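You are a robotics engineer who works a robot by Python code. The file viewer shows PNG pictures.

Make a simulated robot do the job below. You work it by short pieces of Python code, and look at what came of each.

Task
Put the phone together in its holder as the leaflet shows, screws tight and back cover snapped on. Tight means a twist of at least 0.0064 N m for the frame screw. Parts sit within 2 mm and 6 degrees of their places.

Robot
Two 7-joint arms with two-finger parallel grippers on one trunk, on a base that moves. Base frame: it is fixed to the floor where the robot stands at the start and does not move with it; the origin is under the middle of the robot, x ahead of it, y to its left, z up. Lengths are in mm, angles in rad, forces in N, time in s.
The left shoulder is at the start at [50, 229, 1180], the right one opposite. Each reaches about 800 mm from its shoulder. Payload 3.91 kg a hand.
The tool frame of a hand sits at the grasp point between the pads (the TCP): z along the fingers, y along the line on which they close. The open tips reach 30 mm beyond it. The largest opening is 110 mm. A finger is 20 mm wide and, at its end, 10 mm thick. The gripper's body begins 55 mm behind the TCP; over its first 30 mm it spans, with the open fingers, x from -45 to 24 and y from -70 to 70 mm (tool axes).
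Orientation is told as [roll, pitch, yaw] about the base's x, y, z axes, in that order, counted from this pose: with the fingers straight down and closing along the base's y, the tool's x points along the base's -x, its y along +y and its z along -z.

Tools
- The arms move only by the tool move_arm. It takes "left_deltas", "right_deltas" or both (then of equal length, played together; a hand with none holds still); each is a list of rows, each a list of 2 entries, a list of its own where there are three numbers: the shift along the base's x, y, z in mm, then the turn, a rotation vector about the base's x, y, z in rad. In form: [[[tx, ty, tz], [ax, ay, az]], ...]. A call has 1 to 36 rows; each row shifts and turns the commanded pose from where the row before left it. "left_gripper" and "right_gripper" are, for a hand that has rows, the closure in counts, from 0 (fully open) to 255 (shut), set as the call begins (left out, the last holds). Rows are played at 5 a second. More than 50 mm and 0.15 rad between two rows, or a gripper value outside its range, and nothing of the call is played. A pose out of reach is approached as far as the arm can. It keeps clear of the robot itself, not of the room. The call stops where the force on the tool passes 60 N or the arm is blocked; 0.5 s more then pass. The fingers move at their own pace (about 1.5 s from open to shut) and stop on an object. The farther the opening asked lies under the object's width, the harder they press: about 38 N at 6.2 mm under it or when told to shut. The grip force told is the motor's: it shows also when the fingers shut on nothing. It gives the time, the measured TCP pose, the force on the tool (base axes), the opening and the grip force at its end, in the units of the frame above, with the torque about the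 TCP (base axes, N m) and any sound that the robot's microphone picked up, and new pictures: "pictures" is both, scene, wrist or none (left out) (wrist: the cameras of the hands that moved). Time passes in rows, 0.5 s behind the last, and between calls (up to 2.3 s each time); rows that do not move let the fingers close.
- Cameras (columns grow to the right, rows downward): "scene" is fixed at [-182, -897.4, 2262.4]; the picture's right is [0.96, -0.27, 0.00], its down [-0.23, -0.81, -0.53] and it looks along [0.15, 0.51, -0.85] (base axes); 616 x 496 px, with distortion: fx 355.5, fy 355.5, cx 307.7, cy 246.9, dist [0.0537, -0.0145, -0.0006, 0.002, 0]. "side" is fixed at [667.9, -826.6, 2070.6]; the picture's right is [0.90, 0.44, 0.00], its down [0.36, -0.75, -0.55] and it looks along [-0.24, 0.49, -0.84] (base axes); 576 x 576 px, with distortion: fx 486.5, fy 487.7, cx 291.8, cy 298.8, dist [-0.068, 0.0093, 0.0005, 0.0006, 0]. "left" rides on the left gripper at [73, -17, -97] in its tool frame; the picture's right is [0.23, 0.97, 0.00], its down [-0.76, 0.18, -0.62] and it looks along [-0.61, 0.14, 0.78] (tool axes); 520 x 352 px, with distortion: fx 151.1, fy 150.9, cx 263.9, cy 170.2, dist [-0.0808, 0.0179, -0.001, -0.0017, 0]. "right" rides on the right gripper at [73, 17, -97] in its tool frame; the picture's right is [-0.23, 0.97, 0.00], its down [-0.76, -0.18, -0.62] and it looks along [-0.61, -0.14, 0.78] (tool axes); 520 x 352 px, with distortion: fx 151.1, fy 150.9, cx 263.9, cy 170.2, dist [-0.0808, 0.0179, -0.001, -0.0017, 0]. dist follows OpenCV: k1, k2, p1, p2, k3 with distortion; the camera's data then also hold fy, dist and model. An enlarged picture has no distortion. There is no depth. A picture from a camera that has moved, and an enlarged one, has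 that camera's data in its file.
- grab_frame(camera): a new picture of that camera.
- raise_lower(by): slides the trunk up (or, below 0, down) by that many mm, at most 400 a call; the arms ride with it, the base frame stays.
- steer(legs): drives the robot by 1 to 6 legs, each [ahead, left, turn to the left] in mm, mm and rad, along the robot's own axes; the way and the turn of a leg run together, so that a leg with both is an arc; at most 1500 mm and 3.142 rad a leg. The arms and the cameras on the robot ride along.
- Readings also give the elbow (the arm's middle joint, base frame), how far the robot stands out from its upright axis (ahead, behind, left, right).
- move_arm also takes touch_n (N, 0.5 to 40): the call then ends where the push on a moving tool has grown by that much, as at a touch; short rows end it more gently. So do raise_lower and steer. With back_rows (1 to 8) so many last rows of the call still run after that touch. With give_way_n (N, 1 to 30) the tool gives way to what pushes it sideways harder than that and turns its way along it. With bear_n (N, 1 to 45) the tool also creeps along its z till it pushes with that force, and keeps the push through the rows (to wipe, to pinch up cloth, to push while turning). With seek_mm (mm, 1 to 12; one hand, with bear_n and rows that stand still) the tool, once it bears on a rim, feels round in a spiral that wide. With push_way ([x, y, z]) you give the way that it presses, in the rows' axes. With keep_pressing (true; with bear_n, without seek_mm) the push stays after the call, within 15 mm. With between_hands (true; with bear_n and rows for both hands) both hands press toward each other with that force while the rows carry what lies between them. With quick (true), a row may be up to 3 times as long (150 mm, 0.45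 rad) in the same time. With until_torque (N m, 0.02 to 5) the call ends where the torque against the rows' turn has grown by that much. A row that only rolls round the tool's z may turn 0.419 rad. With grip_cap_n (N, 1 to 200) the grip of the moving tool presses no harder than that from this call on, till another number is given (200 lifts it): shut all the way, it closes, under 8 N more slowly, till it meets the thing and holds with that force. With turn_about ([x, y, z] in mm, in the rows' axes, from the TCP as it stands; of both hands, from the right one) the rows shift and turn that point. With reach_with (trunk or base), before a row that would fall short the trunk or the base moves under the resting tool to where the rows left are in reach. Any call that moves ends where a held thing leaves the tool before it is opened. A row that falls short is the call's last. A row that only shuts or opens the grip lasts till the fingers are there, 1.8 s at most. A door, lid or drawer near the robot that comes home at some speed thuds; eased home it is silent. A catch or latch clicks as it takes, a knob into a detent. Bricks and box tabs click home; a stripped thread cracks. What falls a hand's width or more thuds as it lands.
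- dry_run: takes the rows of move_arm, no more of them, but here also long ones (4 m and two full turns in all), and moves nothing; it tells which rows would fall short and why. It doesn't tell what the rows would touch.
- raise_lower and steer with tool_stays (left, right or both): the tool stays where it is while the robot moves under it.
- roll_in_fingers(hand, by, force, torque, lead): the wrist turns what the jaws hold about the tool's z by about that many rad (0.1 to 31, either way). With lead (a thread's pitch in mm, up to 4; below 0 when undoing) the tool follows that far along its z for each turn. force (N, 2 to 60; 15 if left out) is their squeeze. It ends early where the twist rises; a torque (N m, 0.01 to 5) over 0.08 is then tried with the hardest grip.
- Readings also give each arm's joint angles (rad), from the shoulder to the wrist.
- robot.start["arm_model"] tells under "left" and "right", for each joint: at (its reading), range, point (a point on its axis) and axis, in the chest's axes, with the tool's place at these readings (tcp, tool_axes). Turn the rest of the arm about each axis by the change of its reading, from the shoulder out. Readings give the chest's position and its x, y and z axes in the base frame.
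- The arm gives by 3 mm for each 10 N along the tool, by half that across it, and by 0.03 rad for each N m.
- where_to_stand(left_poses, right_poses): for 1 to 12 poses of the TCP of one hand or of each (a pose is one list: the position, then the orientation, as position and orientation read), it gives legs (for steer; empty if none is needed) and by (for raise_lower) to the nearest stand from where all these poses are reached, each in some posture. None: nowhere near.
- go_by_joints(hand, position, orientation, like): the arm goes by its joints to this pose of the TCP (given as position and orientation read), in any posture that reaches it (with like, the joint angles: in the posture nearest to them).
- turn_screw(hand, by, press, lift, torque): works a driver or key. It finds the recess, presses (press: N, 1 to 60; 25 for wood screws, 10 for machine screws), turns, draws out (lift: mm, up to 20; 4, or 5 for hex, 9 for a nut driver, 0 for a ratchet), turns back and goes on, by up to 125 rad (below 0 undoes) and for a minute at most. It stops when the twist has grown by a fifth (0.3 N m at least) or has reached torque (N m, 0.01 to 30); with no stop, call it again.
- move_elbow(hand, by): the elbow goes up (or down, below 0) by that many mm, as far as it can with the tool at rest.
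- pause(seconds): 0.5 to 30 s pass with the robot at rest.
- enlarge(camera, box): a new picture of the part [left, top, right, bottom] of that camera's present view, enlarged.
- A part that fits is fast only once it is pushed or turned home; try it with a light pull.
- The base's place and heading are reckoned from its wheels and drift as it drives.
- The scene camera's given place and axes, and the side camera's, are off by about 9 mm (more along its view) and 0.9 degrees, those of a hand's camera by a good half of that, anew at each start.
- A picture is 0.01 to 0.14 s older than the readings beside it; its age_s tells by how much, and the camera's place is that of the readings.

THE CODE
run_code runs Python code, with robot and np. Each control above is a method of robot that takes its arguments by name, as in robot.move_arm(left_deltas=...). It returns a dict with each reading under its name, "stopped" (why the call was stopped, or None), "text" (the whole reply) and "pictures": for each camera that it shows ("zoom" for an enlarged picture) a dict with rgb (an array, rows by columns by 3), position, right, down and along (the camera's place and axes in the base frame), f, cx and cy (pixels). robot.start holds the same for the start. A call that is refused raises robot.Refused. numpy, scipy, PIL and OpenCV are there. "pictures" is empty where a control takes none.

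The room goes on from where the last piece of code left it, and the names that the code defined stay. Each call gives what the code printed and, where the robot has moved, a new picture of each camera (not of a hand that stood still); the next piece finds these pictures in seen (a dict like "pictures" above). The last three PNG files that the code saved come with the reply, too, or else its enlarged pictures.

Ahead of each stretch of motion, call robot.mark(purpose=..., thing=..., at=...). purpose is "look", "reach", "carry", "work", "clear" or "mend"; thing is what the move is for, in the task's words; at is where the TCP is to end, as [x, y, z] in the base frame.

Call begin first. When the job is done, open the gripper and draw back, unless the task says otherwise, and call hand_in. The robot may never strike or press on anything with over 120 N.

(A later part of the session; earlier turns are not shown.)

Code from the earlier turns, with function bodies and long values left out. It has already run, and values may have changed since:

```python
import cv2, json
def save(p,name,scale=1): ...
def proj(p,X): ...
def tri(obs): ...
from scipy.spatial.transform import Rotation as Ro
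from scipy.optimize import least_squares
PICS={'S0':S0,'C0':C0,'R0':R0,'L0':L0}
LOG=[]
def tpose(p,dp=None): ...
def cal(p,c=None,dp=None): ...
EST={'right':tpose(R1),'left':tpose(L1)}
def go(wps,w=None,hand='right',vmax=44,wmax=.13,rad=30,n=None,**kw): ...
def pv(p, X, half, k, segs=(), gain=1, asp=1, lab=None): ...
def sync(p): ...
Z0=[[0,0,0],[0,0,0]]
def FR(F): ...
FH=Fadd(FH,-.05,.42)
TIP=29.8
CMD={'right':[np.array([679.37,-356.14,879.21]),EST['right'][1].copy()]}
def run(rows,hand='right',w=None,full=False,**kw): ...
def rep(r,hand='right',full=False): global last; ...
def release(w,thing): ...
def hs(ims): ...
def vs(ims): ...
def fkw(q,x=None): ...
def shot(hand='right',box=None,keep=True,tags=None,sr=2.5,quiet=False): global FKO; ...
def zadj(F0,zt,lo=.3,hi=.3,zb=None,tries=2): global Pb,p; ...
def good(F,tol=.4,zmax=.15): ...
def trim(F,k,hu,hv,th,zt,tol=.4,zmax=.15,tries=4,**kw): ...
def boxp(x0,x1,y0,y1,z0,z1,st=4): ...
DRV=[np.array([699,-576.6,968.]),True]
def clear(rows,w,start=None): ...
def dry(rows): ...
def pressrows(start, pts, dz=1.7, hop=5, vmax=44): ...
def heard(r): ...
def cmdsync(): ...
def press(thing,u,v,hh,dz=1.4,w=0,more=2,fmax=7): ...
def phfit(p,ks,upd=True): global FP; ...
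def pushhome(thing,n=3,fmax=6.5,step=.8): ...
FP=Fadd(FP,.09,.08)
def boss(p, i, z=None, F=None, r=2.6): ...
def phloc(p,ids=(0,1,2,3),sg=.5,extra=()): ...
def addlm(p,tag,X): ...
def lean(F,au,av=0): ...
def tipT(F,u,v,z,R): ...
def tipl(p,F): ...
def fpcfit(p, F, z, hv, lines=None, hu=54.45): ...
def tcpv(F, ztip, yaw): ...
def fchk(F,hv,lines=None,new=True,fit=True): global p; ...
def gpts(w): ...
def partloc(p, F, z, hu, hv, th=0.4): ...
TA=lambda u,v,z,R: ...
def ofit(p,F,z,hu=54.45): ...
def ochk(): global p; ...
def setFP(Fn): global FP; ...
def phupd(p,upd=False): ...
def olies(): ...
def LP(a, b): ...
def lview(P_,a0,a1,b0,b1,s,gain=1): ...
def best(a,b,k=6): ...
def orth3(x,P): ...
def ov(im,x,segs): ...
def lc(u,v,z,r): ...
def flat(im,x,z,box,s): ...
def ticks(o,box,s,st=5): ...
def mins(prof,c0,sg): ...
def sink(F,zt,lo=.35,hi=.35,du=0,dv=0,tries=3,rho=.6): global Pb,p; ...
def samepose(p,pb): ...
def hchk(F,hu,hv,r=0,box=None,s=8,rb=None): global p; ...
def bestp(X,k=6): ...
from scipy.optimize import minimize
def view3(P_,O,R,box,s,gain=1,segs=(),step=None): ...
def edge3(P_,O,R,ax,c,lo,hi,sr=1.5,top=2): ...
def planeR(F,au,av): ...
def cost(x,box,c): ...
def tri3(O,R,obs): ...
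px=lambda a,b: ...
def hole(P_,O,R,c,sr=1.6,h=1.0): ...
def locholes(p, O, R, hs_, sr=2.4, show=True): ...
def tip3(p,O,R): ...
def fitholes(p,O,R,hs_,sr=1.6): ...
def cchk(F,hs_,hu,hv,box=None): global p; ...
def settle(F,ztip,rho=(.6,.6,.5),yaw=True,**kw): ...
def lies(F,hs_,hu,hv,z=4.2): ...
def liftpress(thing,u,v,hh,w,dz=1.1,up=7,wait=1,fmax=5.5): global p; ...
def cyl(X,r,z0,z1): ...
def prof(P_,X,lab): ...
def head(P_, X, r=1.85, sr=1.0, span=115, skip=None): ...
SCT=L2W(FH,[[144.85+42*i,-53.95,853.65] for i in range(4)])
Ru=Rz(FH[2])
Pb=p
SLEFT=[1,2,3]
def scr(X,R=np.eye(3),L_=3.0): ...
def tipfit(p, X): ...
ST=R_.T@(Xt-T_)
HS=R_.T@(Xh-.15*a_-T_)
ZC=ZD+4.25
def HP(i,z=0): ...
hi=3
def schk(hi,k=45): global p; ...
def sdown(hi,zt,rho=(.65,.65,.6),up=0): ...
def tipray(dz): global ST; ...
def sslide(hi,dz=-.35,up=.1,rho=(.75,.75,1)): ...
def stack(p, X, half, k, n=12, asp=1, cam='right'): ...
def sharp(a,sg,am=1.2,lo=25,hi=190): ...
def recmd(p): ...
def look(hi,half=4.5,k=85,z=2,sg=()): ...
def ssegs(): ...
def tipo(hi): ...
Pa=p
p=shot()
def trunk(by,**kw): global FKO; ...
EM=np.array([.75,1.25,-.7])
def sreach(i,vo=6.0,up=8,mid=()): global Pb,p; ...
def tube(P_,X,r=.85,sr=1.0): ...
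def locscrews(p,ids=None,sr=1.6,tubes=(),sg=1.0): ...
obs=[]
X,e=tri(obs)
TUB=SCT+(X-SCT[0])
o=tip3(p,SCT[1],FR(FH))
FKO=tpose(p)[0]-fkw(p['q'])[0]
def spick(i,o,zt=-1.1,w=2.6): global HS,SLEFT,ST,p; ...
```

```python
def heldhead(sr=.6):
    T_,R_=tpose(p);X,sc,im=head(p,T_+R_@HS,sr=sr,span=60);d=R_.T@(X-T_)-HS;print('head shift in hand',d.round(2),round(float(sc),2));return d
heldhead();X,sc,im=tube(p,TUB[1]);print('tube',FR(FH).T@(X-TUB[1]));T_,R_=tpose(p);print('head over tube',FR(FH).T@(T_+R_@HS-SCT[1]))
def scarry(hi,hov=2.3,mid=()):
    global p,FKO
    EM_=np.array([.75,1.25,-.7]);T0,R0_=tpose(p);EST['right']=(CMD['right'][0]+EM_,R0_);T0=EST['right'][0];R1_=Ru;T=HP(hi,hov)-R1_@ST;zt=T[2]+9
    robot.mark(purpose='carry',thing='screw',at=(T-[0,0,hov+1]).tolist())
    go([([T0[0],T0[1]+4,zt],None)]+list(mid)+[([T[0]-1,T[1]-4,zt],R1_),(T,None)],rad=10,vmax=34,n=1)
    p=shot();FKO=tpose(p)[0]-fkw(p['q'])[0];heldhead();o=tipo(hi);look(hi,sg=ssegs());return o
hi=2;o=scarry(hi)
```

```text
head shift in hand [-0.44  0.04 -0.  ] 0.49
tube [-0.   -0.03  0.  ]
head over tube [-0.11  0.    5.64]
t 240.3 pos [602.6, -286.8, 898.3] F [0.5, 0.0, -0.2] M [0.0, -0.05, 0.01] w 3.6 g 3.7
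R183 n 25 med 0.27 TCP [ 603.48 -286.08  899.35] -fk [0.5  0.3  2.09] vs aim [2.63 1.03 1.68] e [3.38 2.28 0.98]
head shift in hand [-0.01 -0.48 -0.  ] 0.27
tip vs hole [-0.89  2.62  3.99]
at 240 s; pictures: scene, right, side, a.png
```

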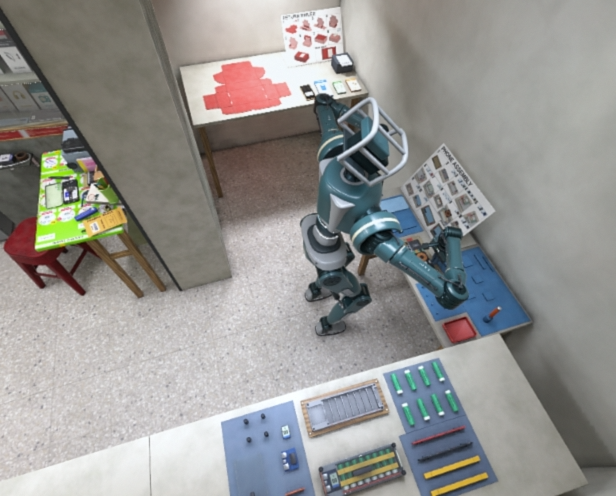

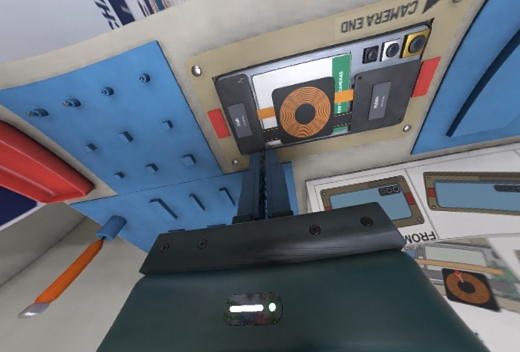

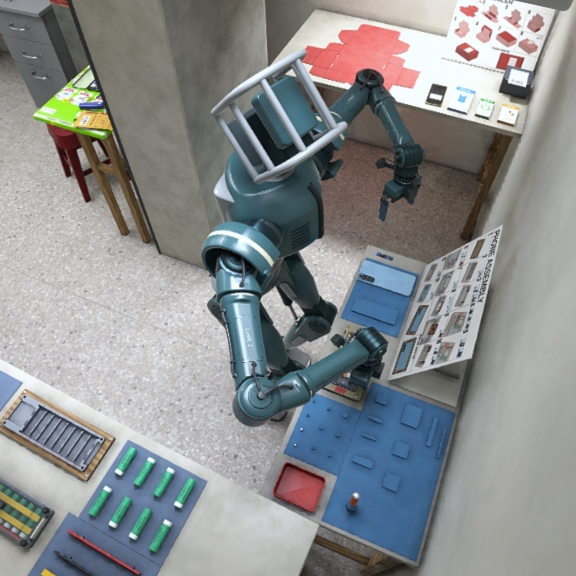

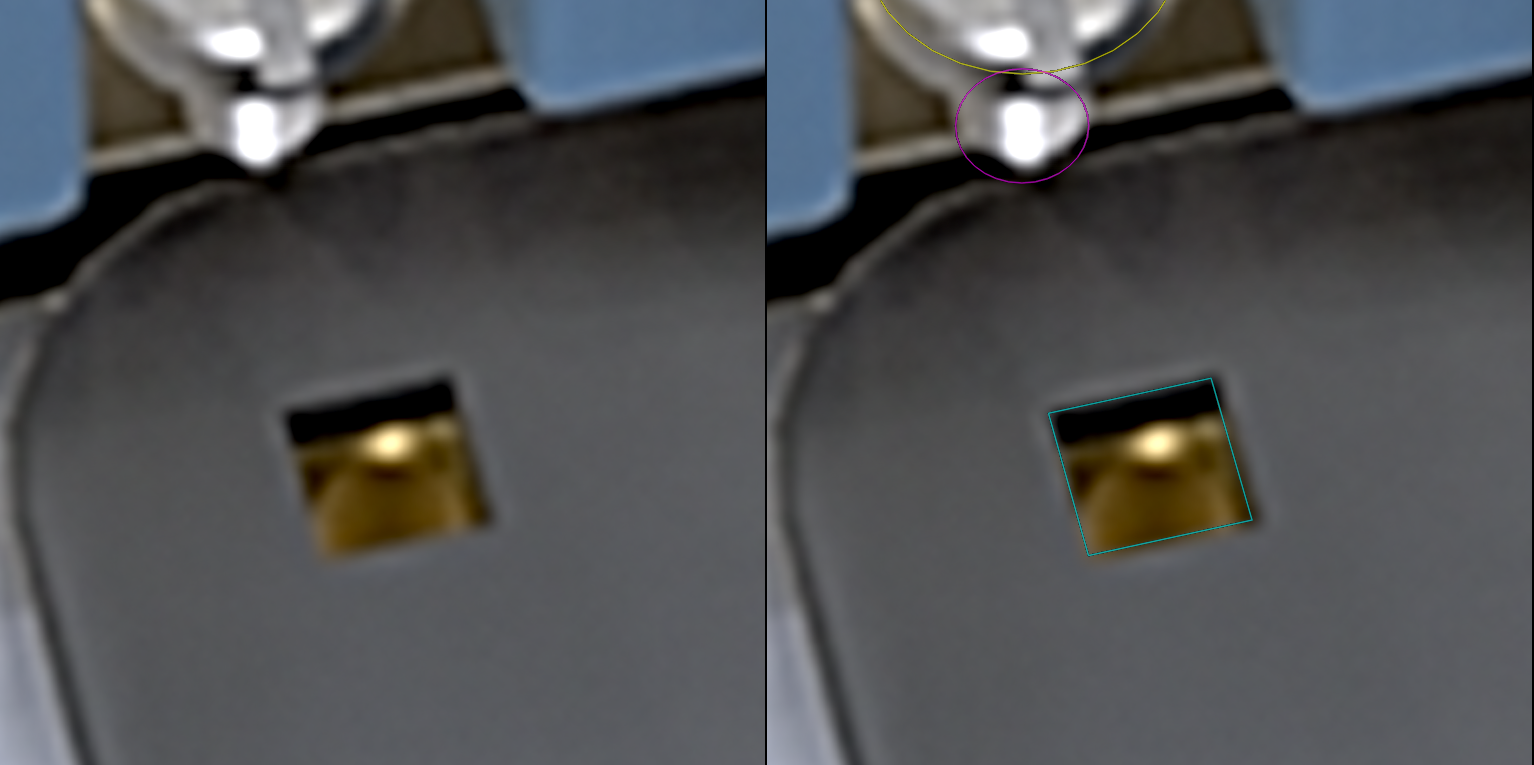

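```python
def holeloc(hi):
    x,sc,im=hole(p,HP(hi),FR(FP),(0,0),.8);print('hole seen',x.round(2),round(float(sc),2));return x,sc
def smove(du,dv,dz=0,n=1):
    d=FR(FP)@[du,dv,dz];sync(p);return run([[(d*.6).tolist(),[0,0,0]],[(d*.4).tolist(),[0,0,0]]]+[Z0]*n)
def sstate(hi,pic=True):
    global p
    p=shot();x,sc=holeloc(hi);o=tipo(hi)
    if pic: look(hi,sg=ssegs())
    return o
holeloc(hi);smove(.75,-2.1,-1.2);o=sstate(hi)
```

```text
hole seen [ 0.1  -0.02] 0.72
t 241.0 pos [601.0, -287.5, 896.5] F [-0.8, -0.4, -0.4] M [0.0, -0.03, 0.0] w 3.6 g 3.8
R184 n 29 med 0.19 TCP [ 600.57 -287.25  897.1 ] -fk [-0.46  0.07 -0.03] vs aim [-0.86 -0.32 -1.05] e [ 2.52  1.96 -0.07]
hole seen [-0.35  0.26] 0.32
tip vs hole [ 0.19 -0.29  1.73]
at 241 s; pictures: scene, side, a.png
```

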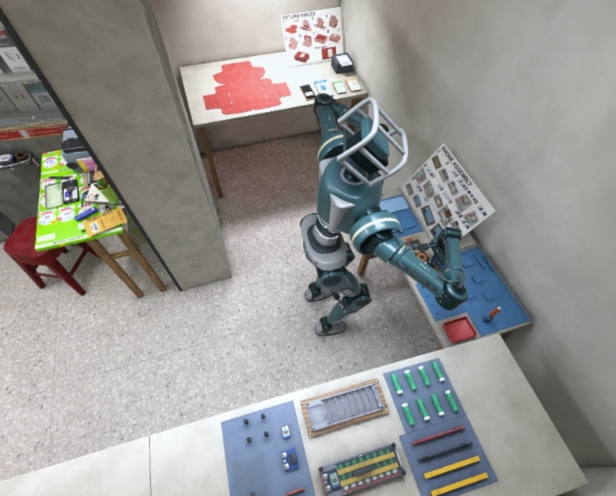

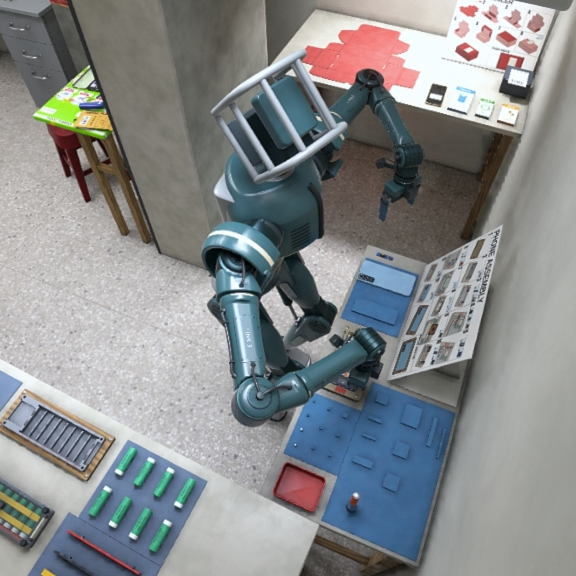

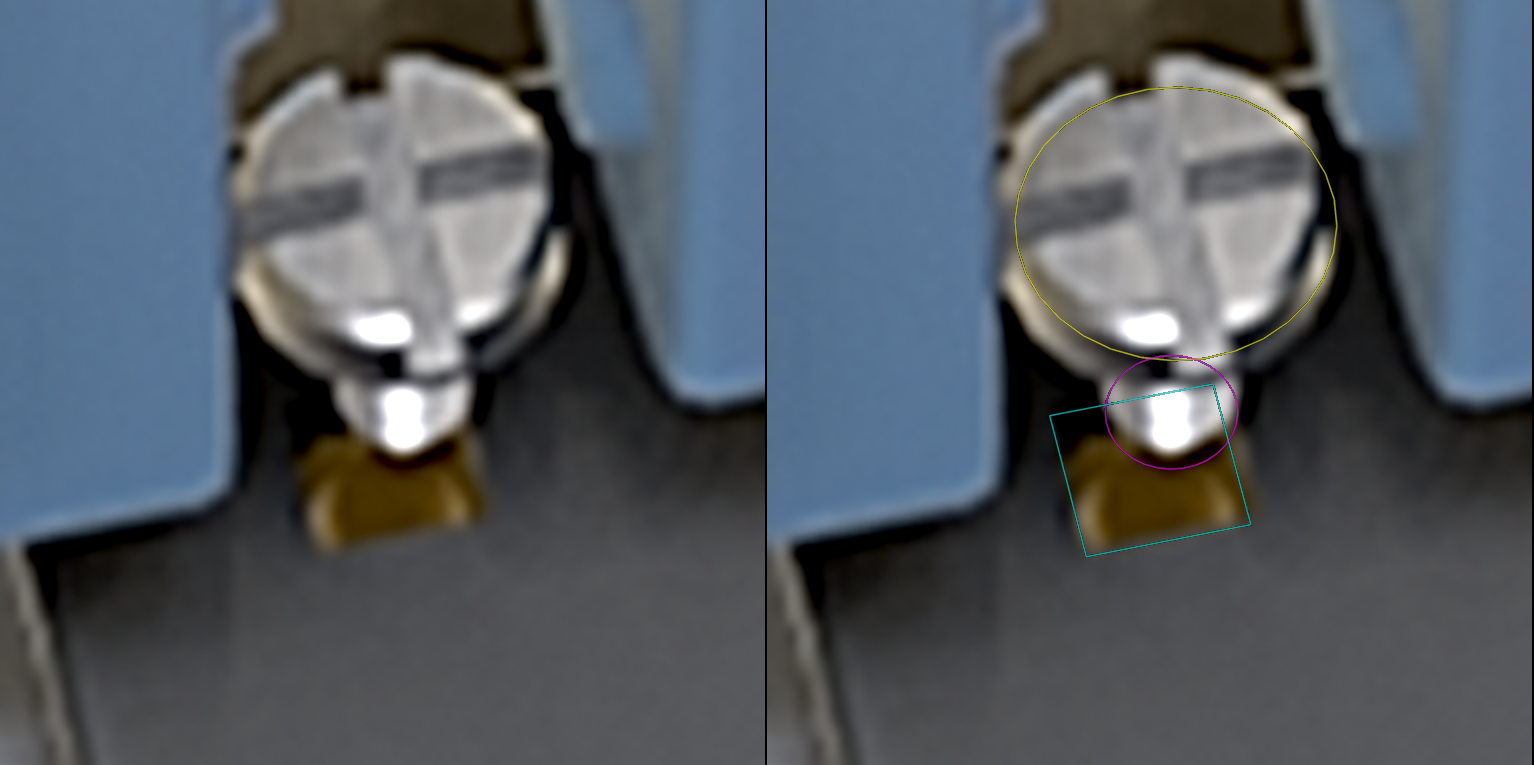

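```python
def force(): r=robot.pause(seconds=.5);rep(r);return r
trunk(-2.3);o=sstate(hi)
```

```text
t 241.6 pos [600.3, -287.3, 894.3] F [0.1, -0.9, 1.0] M [-0.01, -0.01, 0.01] w 3.6 g 4.1
R185 n 27 med 0.23 TCP [ 600.5  -287.37  894.72] -fk [0.23 0.01 2.26] vs aim [-0.92 -0.44 -1.13] e [ 2.46  1.84 -0.14]
hole seen [-0.62  0.01] 0.32
tip vs hole [ 0.26 -0.38 -0.64]
at 242 s; pictures: scene, side, a.png
```

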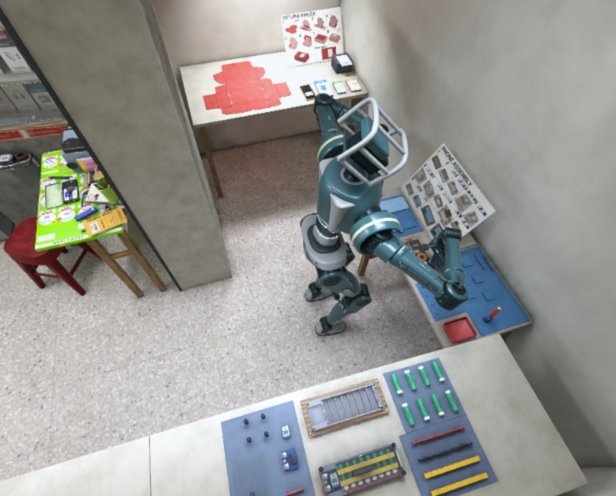

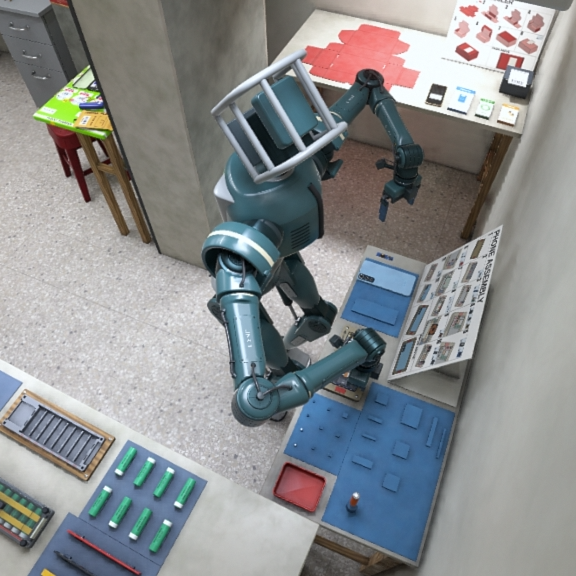

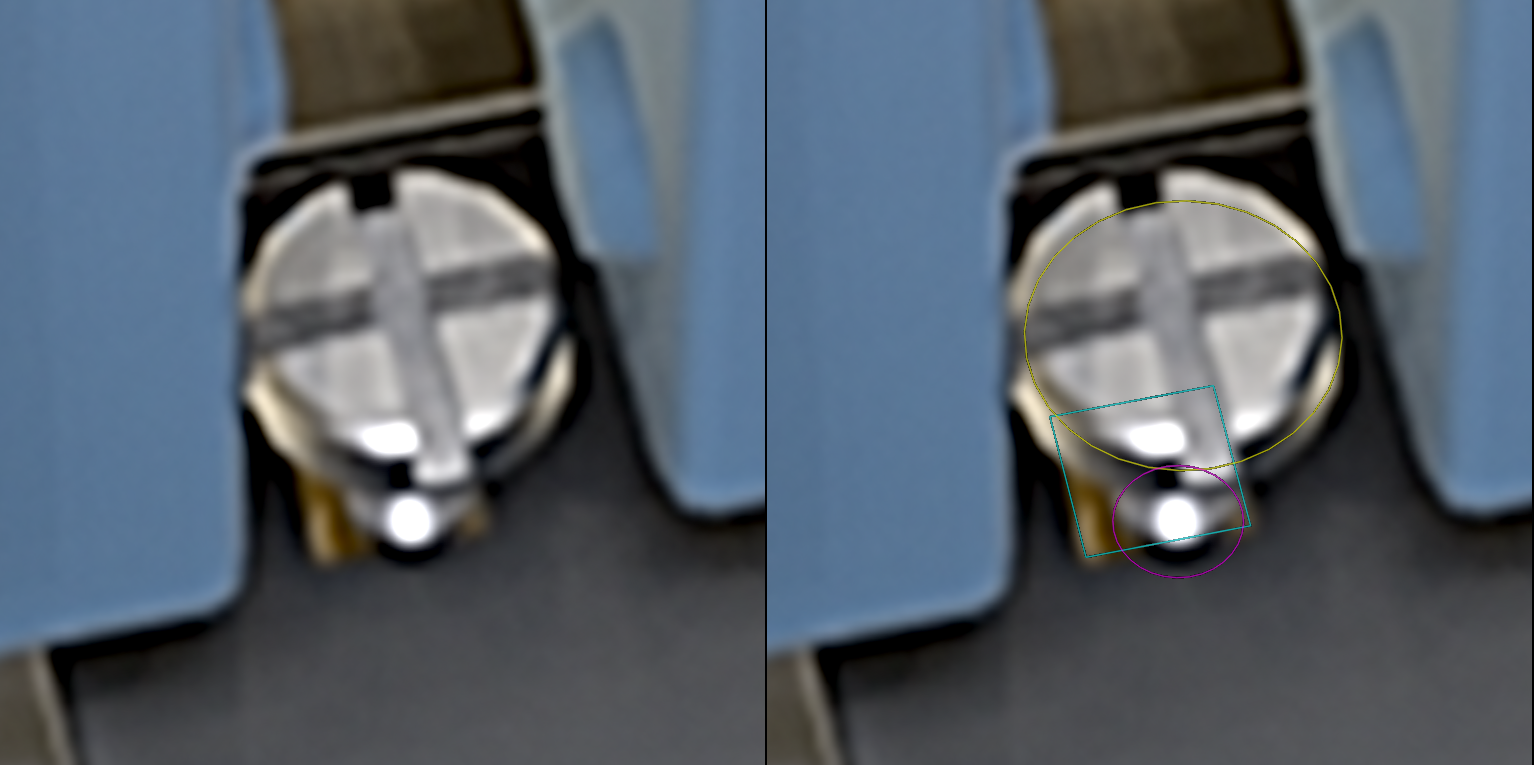

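```python
trunk(-.8);o=sstate(hi);r=run([Z0,Z0]);print(r['right_mean force'])
```

```text
t 242.1 pos [600.4, -288.0, 894.8] F [-0.2, 0.5, 0.0] M [-0.01, -0.01, 0.02] w 3.6 g 3.9
R186 n 28 med 0.21 TCP [ 600.5  -287.24  893.75] -fk [-0.05 -0.2   1.68] vs aim [-0.92 -0.31 -1.3 ] e [ 2.46  1.96 -0.32]
hole seen [-0.89 -0.78] 0.26
tip vs hole [ 0.13 -0.38 -1.62]
t 242.6 pos [600.4, -288.0, 894.9] F [-0.09, 0.29, 0.12] M [0.02, -0.01, 0.03] w 3.5 g 3.6
[-0.09, 0.29, 0.12]
at 243 s; pictures: scene, side, a.png
```

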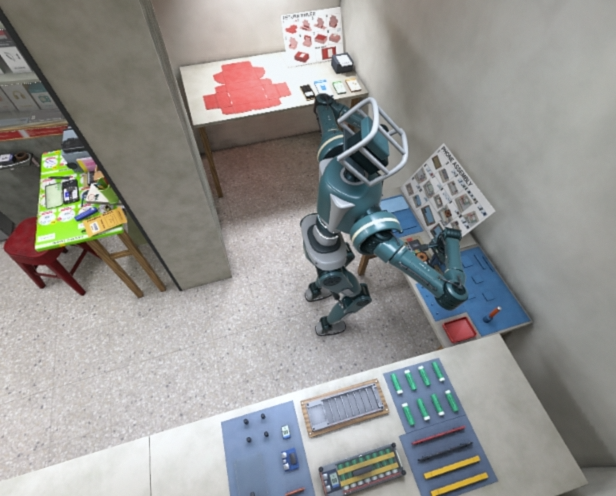

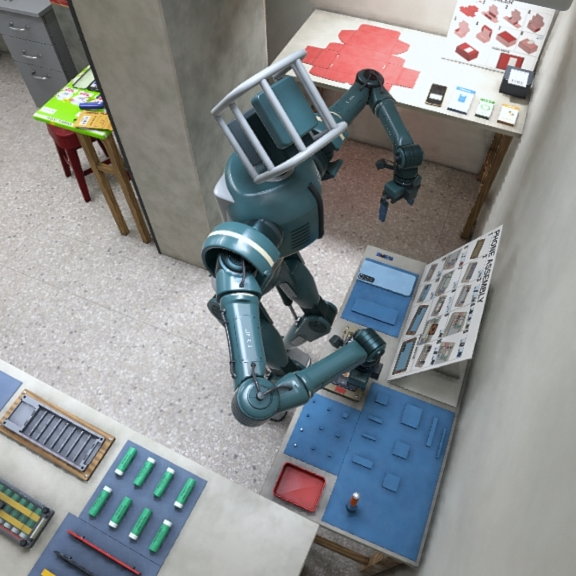

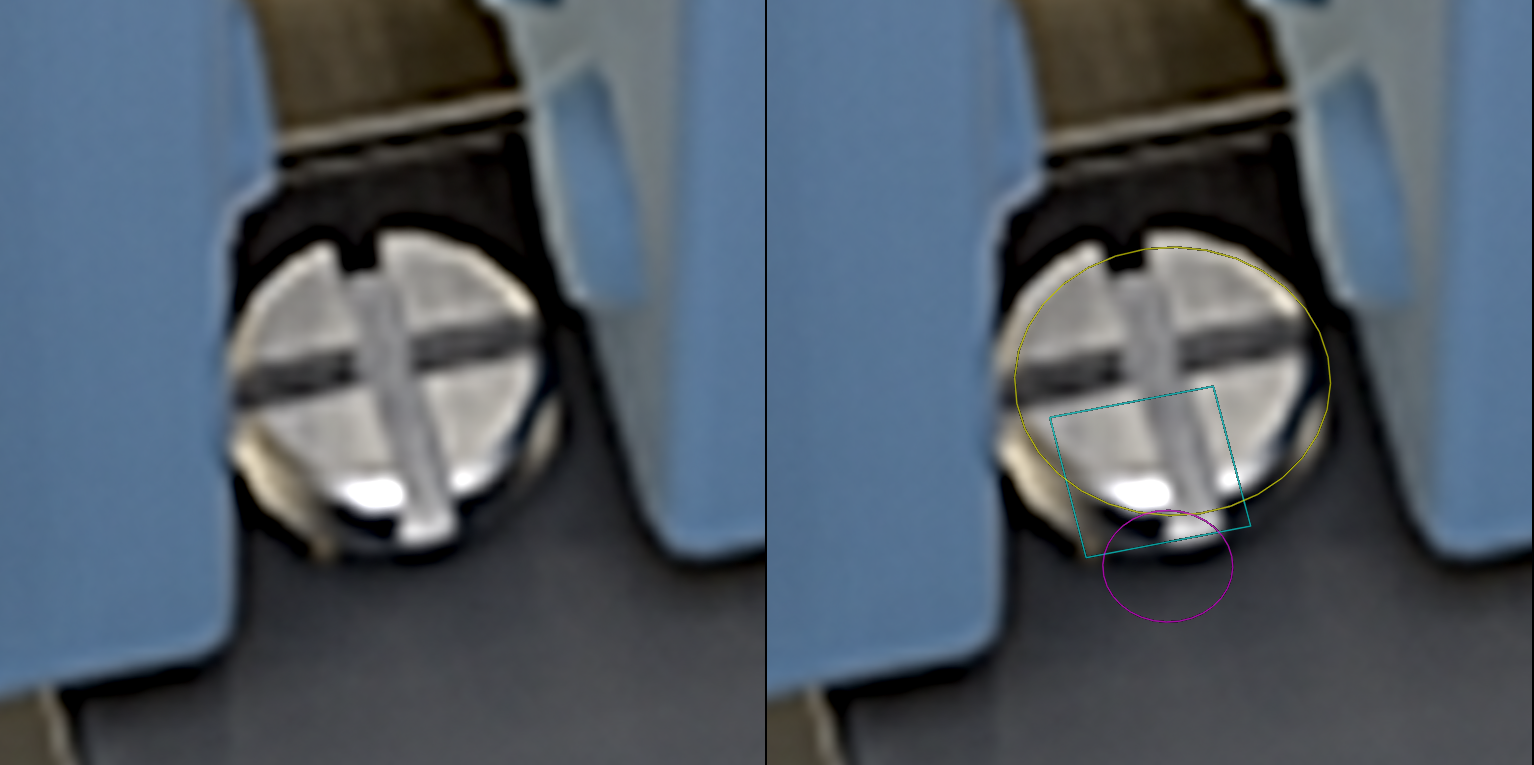

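```python
trunk(-.7);o=sstate(hi);print('tips over cover',tpose(p)[0][2]-TIP-ZC)
```

```text
t 243.4 pos [600.3, -288.0, 894.7] F [0.3, 0.5, 1.4] M [-0.01, 0.01, 0.01] w 3.6 g 4.0
R187 n 28 med 0.21 TCP [ 600.39 -287.26  894.  ] -fk [-0.25  0.56 -1.29] vs aim [-1.03 -0.33 -0.35] e [2.35 1.95 0.63]
hole seen [-0.82 -0.81] 0.28
tip vs hole [ 0.17 -0.47 -1.37]
tips over cover 1.969974400704018
at 243 s; pictures: scene, side, a.png
```

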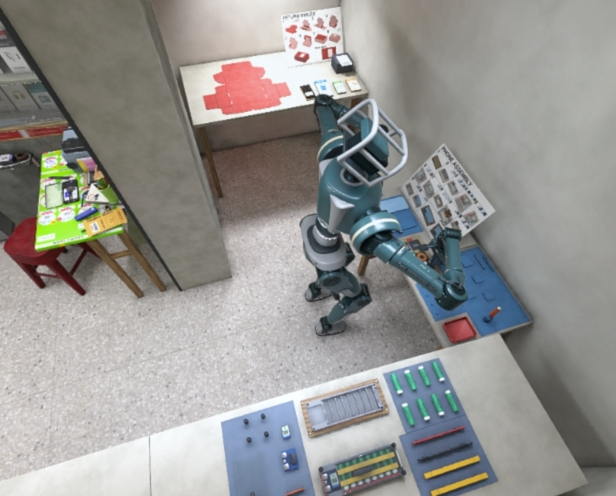

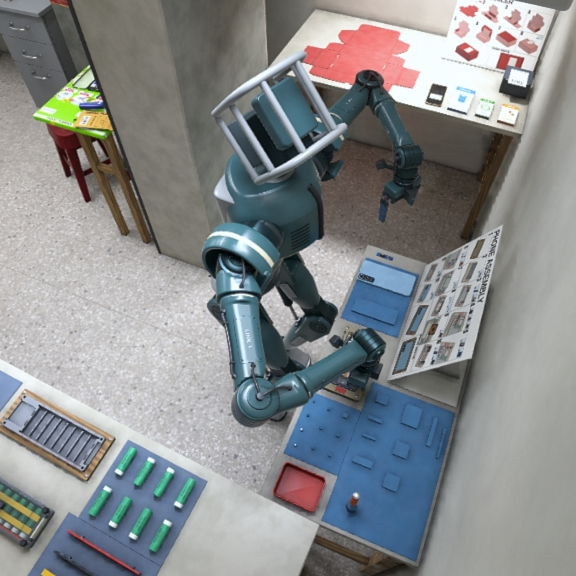

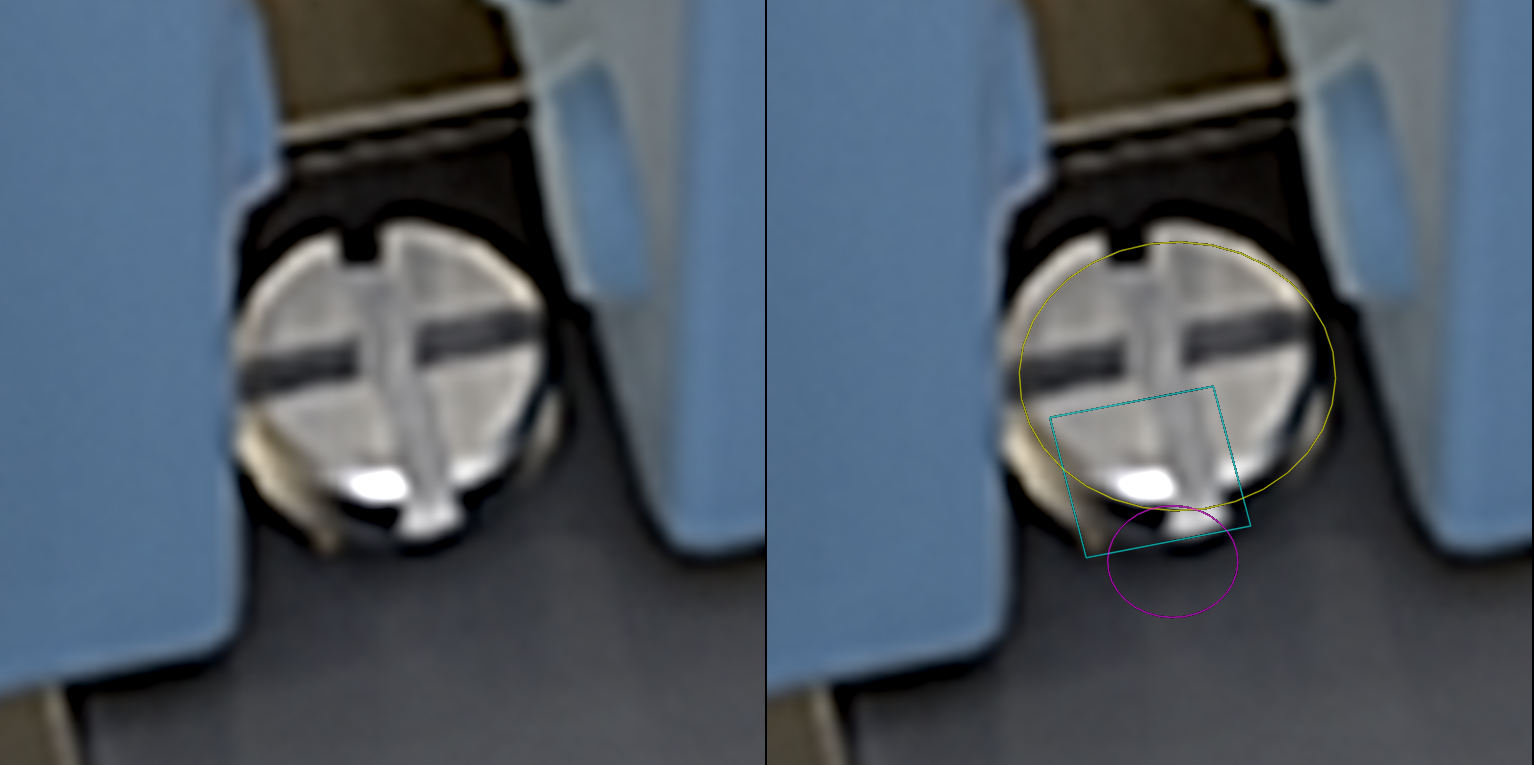

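```python
import inspect
o=sstate(hi)
print(SCT,SLEFT,DRV,EM)
```

```text
R188 n 28 med 0.19 TCP [ 600.39 -287.26  893.97] -fk [-0.13  0.28 -0.67] vs aim [-1.04 -0.33 -0.38] e [2.34 1.95 0.6 ]
hole seen [-0.82 -0.83] 0.28
tip vs hole [ 0.16 -0.48 -1.4 ]
[[ 512.79 -377.74  853.65]
 [ 514.75 -419.69  853.65]
 [ 516.72 -461.64  853.65]
 [ 518.68 -503.6   853.65]] [2, 3] [array([ 699. , -576.6,  968. ]), True] [ 0.75  1.25 -0.7 ]
at 243 s; pictures: a.png
```

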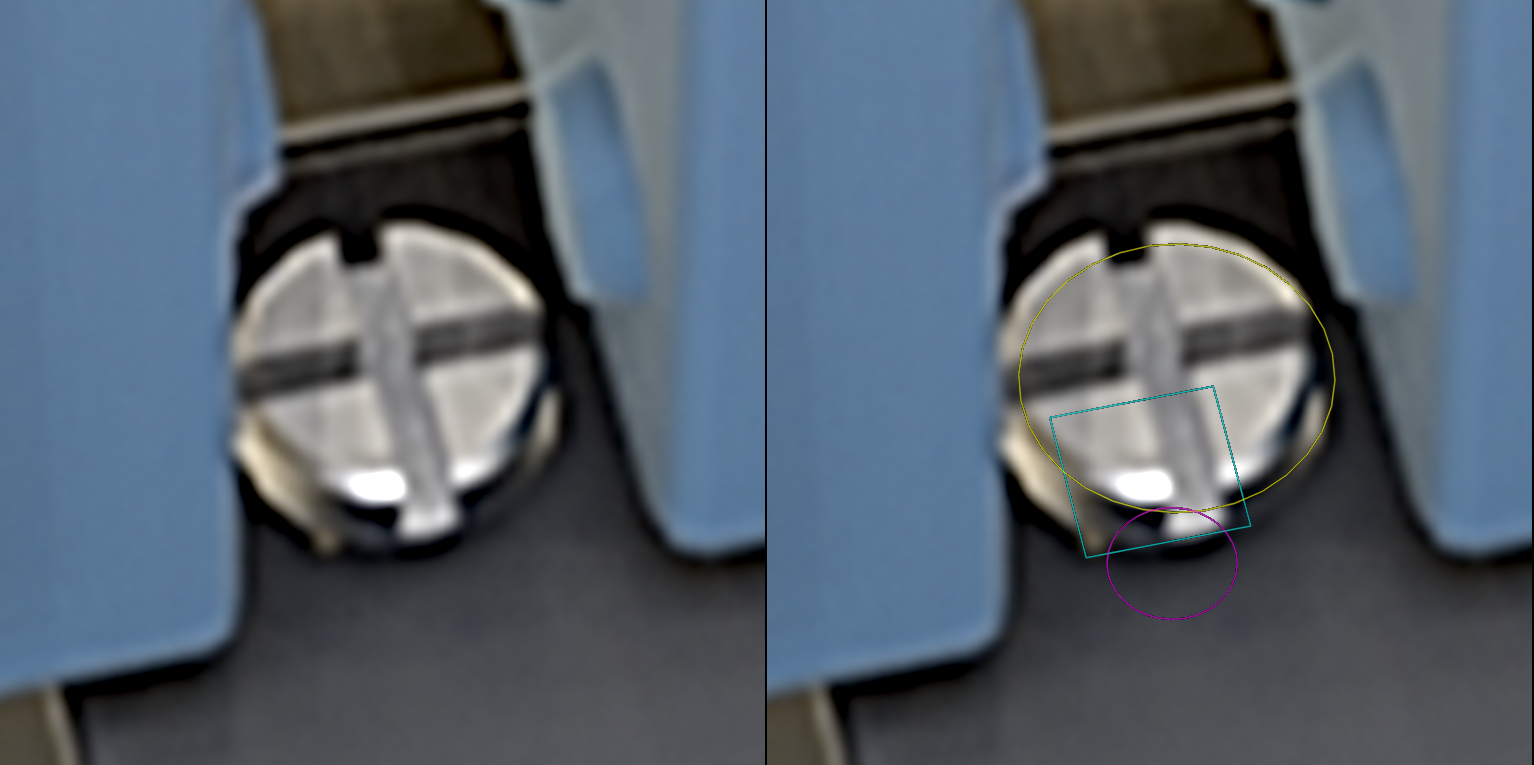

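```python
sync(p)
r=release(10,'screw');print(heard(r))
p=shot();look(hi,half=6,k=60)
```

```text
t 244.0 pos [600.3, -288.0, 894.6] F [-0.08, 0.59, 0.54] M [0.01, -0.02, -0.01] w 9.2 g 0.2
[]
R189 n 28 med 0.17 TCP [ 600.39 -287.23  893.71] -fk [ 0.43 -0.28 -0.73] vs aim [ 0.    0.02 -0.25] e [2.35 1.97 0.35]
at 244 s; pictures: scene, right, side, a.png
```

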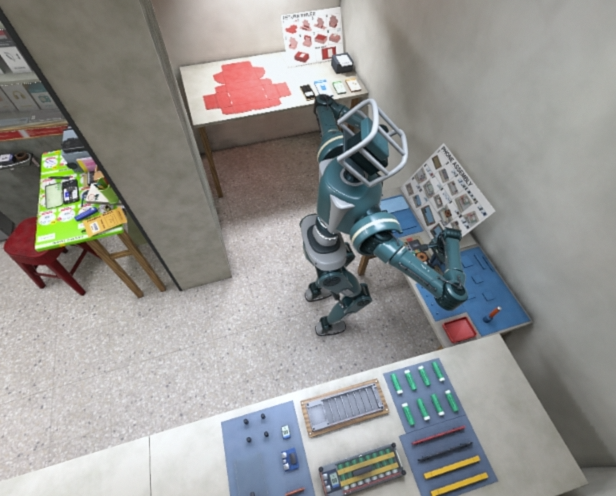

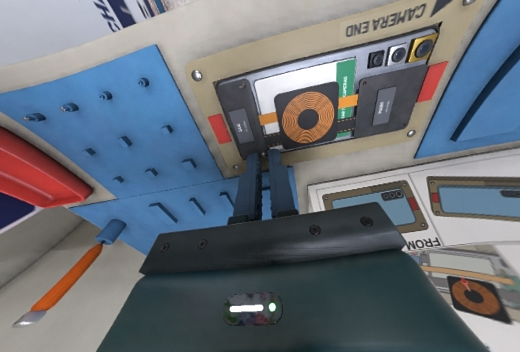

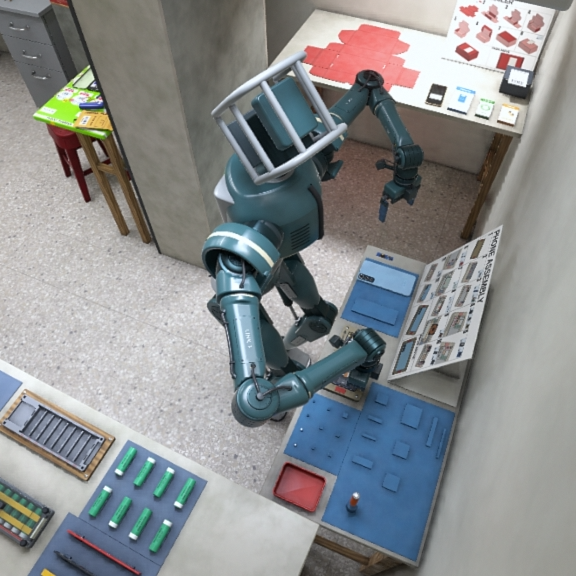

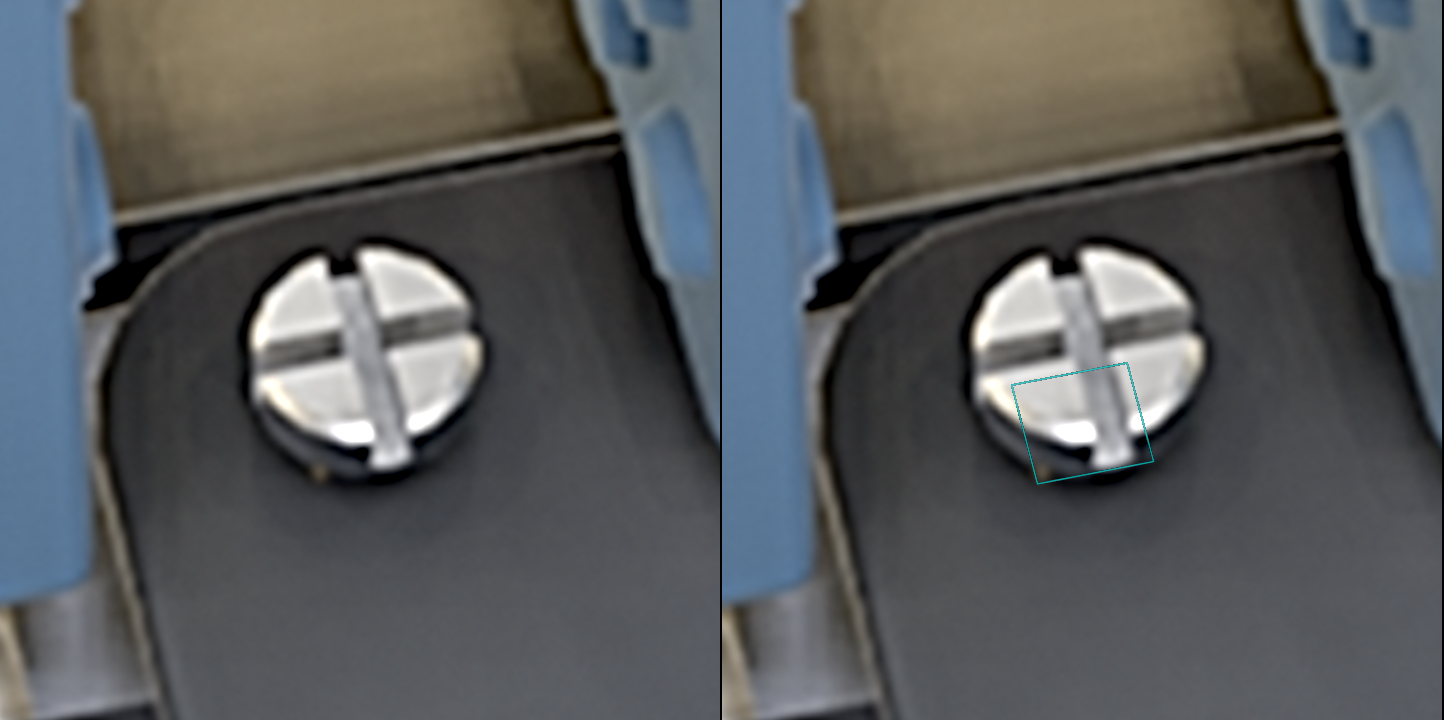

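```python
X,sc,im=head(p,HP(2,2.4),sr=.8)
print(FR(FP).T@(X-HP(2)),sc, FR(FP).T@(cal(p)['position']-HP(2)))
save(im,'b.png')
recmd(p)
```

```text
[0.14 0.09 2.4 ] 0.5538448 [-17.3  -76.63 128.32]
at 244 s; pictures: b.png
```

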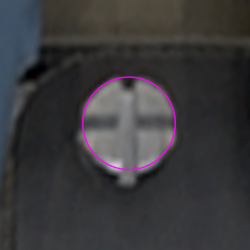

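```python
o=sreach(2,up=9)
```

```text
t 246.3 pos [522.1, -463.4, 882.4] F [1.0, 0.6, -0.2] M [-0.03, -0.02, -0.02] w 9.2 g 0.0
R190 n 5 med 2.20 TCP [ 523.78 -462.33  883.03] -fk [-0.08  0.02 -0.09] vs aim [ 1.07 -0.97  0.18] e [ 1.82  0.28 -0.52]
marks 2 hand [-0.04  0.17 -0.25] res px [0.09 0.1 ]
tip centre in part [ 0.82  7.01 -0.67] lean [0.03 0.07] yaw 0.10
at 246 s; pictures: scene, right, side, a.png
```

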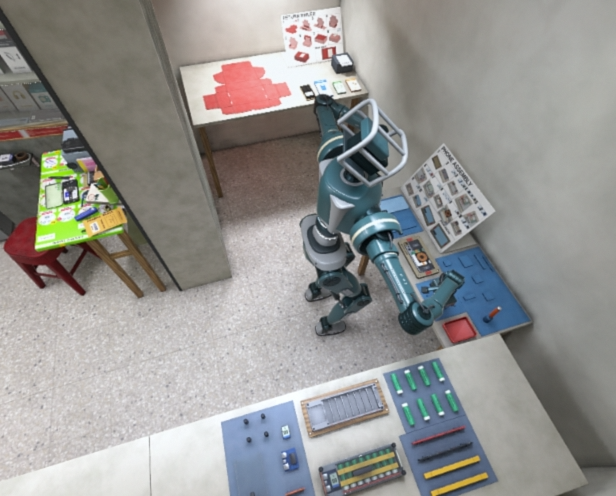

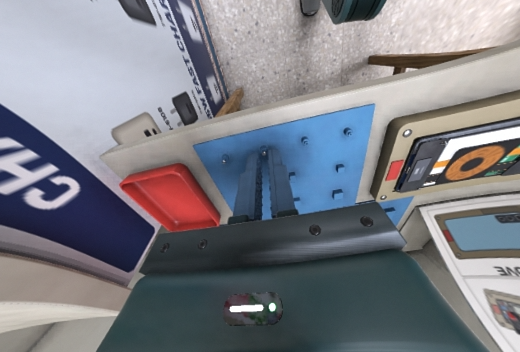

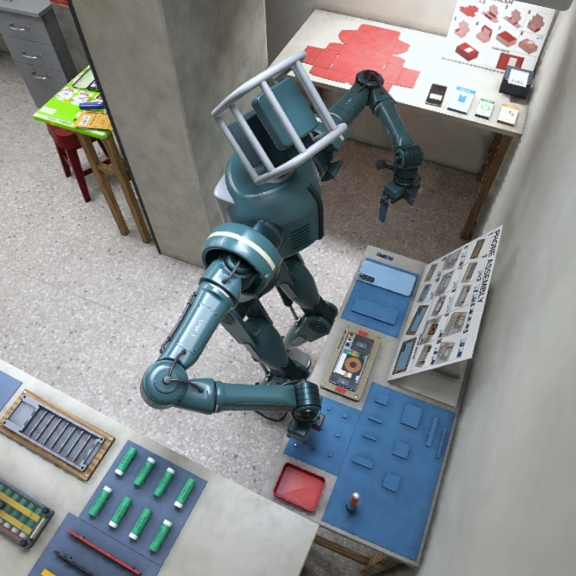

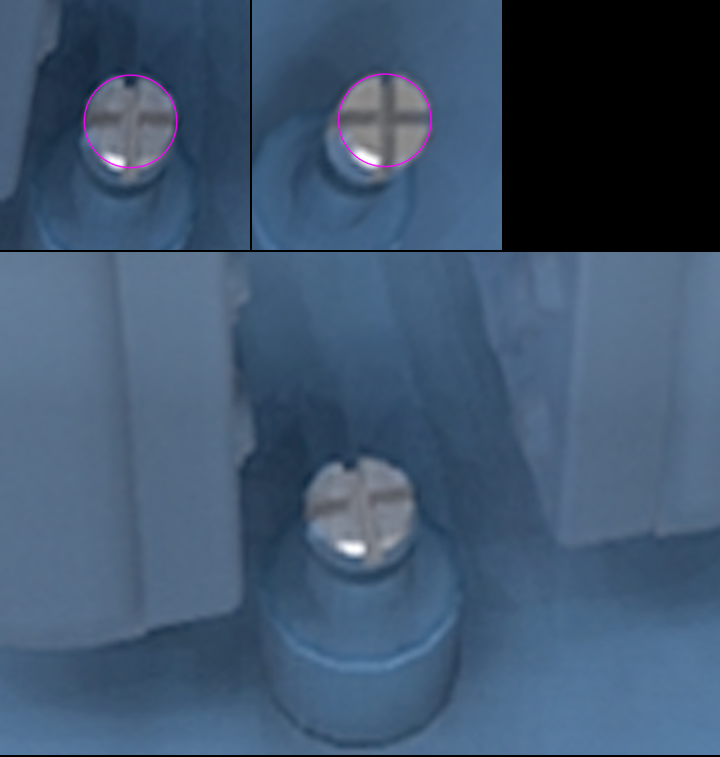

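```python
smove(-.6,-.3,-.2)
p=shot();ih=locscrews(p);o=tip3(p,SCT[2],FR(FH));save(vs([ih,pv(p,SCT[2],12,30,(),1.4,.7)]),'a.png')
```

```text
t 247.0 pos [522.7, -462.1, 882.6] F [0.7, -0.5, -0.8] M [-0.01, 0.03, -0.01] w 9.2 g 0.2
R191 n 3 med 0.56 TCP [ 523.32 -461.73  882.84] -fk [-0.13 -0.13 -0.61] vs aim [-0.1  -0.14  0.26] e [ 1.69  0.3  -0.51]
marks 2 hand [-0.52 -0.15 -0.2 ] res px [0.03 0.04]
tip centre in part [ 0.49  6.12 -0.81] lean [0.09 0.06] yaw 0.13
at 247 s; pictures: scene, side, a.png
```

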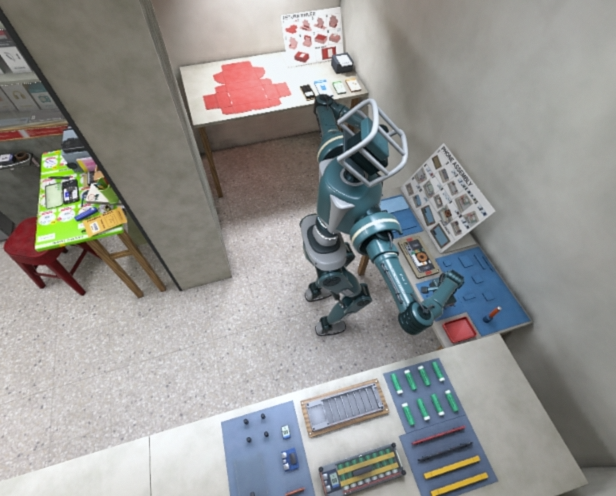

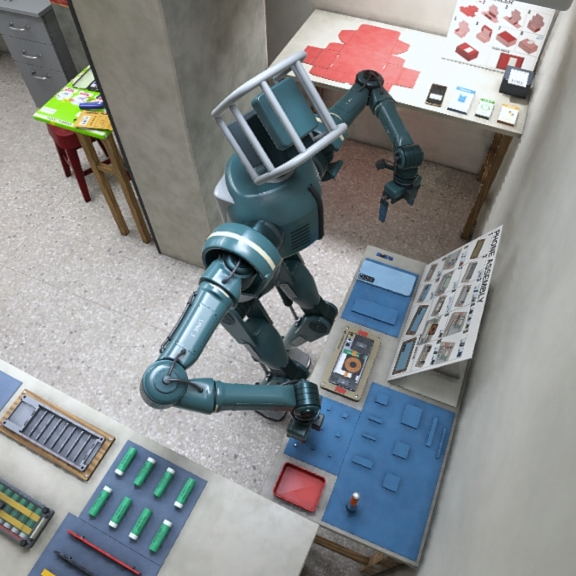

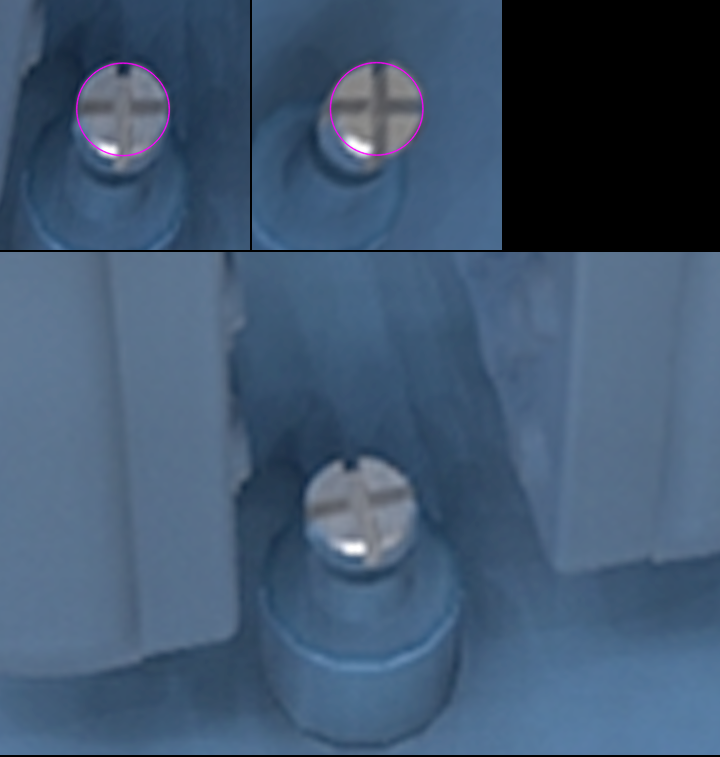

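```python
for k in ['R%d'%i for i in range(165,192)]:
    if k in PICS:
        q=PICS[k];T_,R_=tpose(q)
        for i in range(3):
            d=FR(FH).T@(T_+R_[:,2]*TIP-SCT[i])
            if np.linalg.norm(d)<15: print(k,i,d.round(2))
print([ (l.get('time_s'),l.get('right_gripper_width'),l.get('right_force')) for l in LOG[-22:]])
```

```text
R168 0 [ 0.12  5.72 -2.19]
R169 0 [ 0.21  5.48 -1.18]
R170 0 [ 0.17  5.53 -0.71]
R171 0 [ 0.23  5.36 11.2 ]
R180 1 [0.01 7.03 0.41]
R181 1 [-0.1   7.16 -0.87]
R182 1 [-0.03  7.16  4.76]
R190 2 [ 0.82  7.01 -0.67]
R191 2 [ 0.49  6.12 -0.81]
[(225.0, 10.5, [0.3, 0.3, 0.4]), (226.4, 3.1, [-0.4, 0.1, 2.9]), (227.5, 3.7, [0.6, -0.4, 0.6]), (229.6, 3.7, [-0.4, 0.5, 0.6]), (230.8, 3.3, [0.3, -0.1, 1.9]), (231.9, 3.2, [-0.1, 1.1, 0.5]), (232.7, 1.1, [-0.9, 0.7, 0.9]), (233.2, 13.4, [-0.5, 0.8, 0.5]), (234.0, 13.4, [-0.7, 0.3, 0.8]), (236.0, 10.4, [-0.3, 0.9, 0.4]), (236.7, 10.4, [-0.2, 0.4, -0.1]), (237.2, 3.6, [-0.1, 0.0, -0.7]), (238.0, 3.6, [-1.2, -0.2, 1.5]), (240.3, 3.6, [0.5, 0.0, -0.2]), (241.0, 3.6, [-0.8, -0.4, -0.4]), (241.6, 3.6, [0.1, -0.9, 1.0]), (242.1, 3.6, [-0.2, 0.5, 0.0]), (242.6, 3.5, [-0.3, 0.0, -0.4]), (243.4, 3.6, [0.3, 0.5, 1.4]), (244.0, 9.2, [0.3, -0.6, 0.0]), (246.3, 9.2, [1.0, 0.6, -0.2]), (247.0, 9.2, [0.7, -0.5, -0.8])]
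at 247 s; pictures: none, as the robot has not moved
```

```python
smove(-.4,0,-.25)
p=shot();ih=locscrews(p);o=tip3(p,SCT[2],FR(FH));save(vs([ih,pv(p,SCT[2],12,30,(),1.4,.7)]),'a.png')
```

```text
t 247.7 pos [521.4, -461.3, 881.9] F [-0.3, 0.1, 0.4] M [0.03, 0.01, 0.0] w 9.2 g 0.0
R192 n 3 med 0.34 TCP [ 522.19 -460.82  883.14] -fk [ 0.09  0.03 -0.21] vs aim [-0.6   0.66  0.75] e [0.57 0.81 0.04]
marks 2 hand [-0.12  0.08 -0.48] res px [0.09 0.09]
tip centre in part [-0.69  5.41 -0.8 ] lean [0.05 0.08] yaw 0.18
at 248 s; pictures: scene, side, a.png
```

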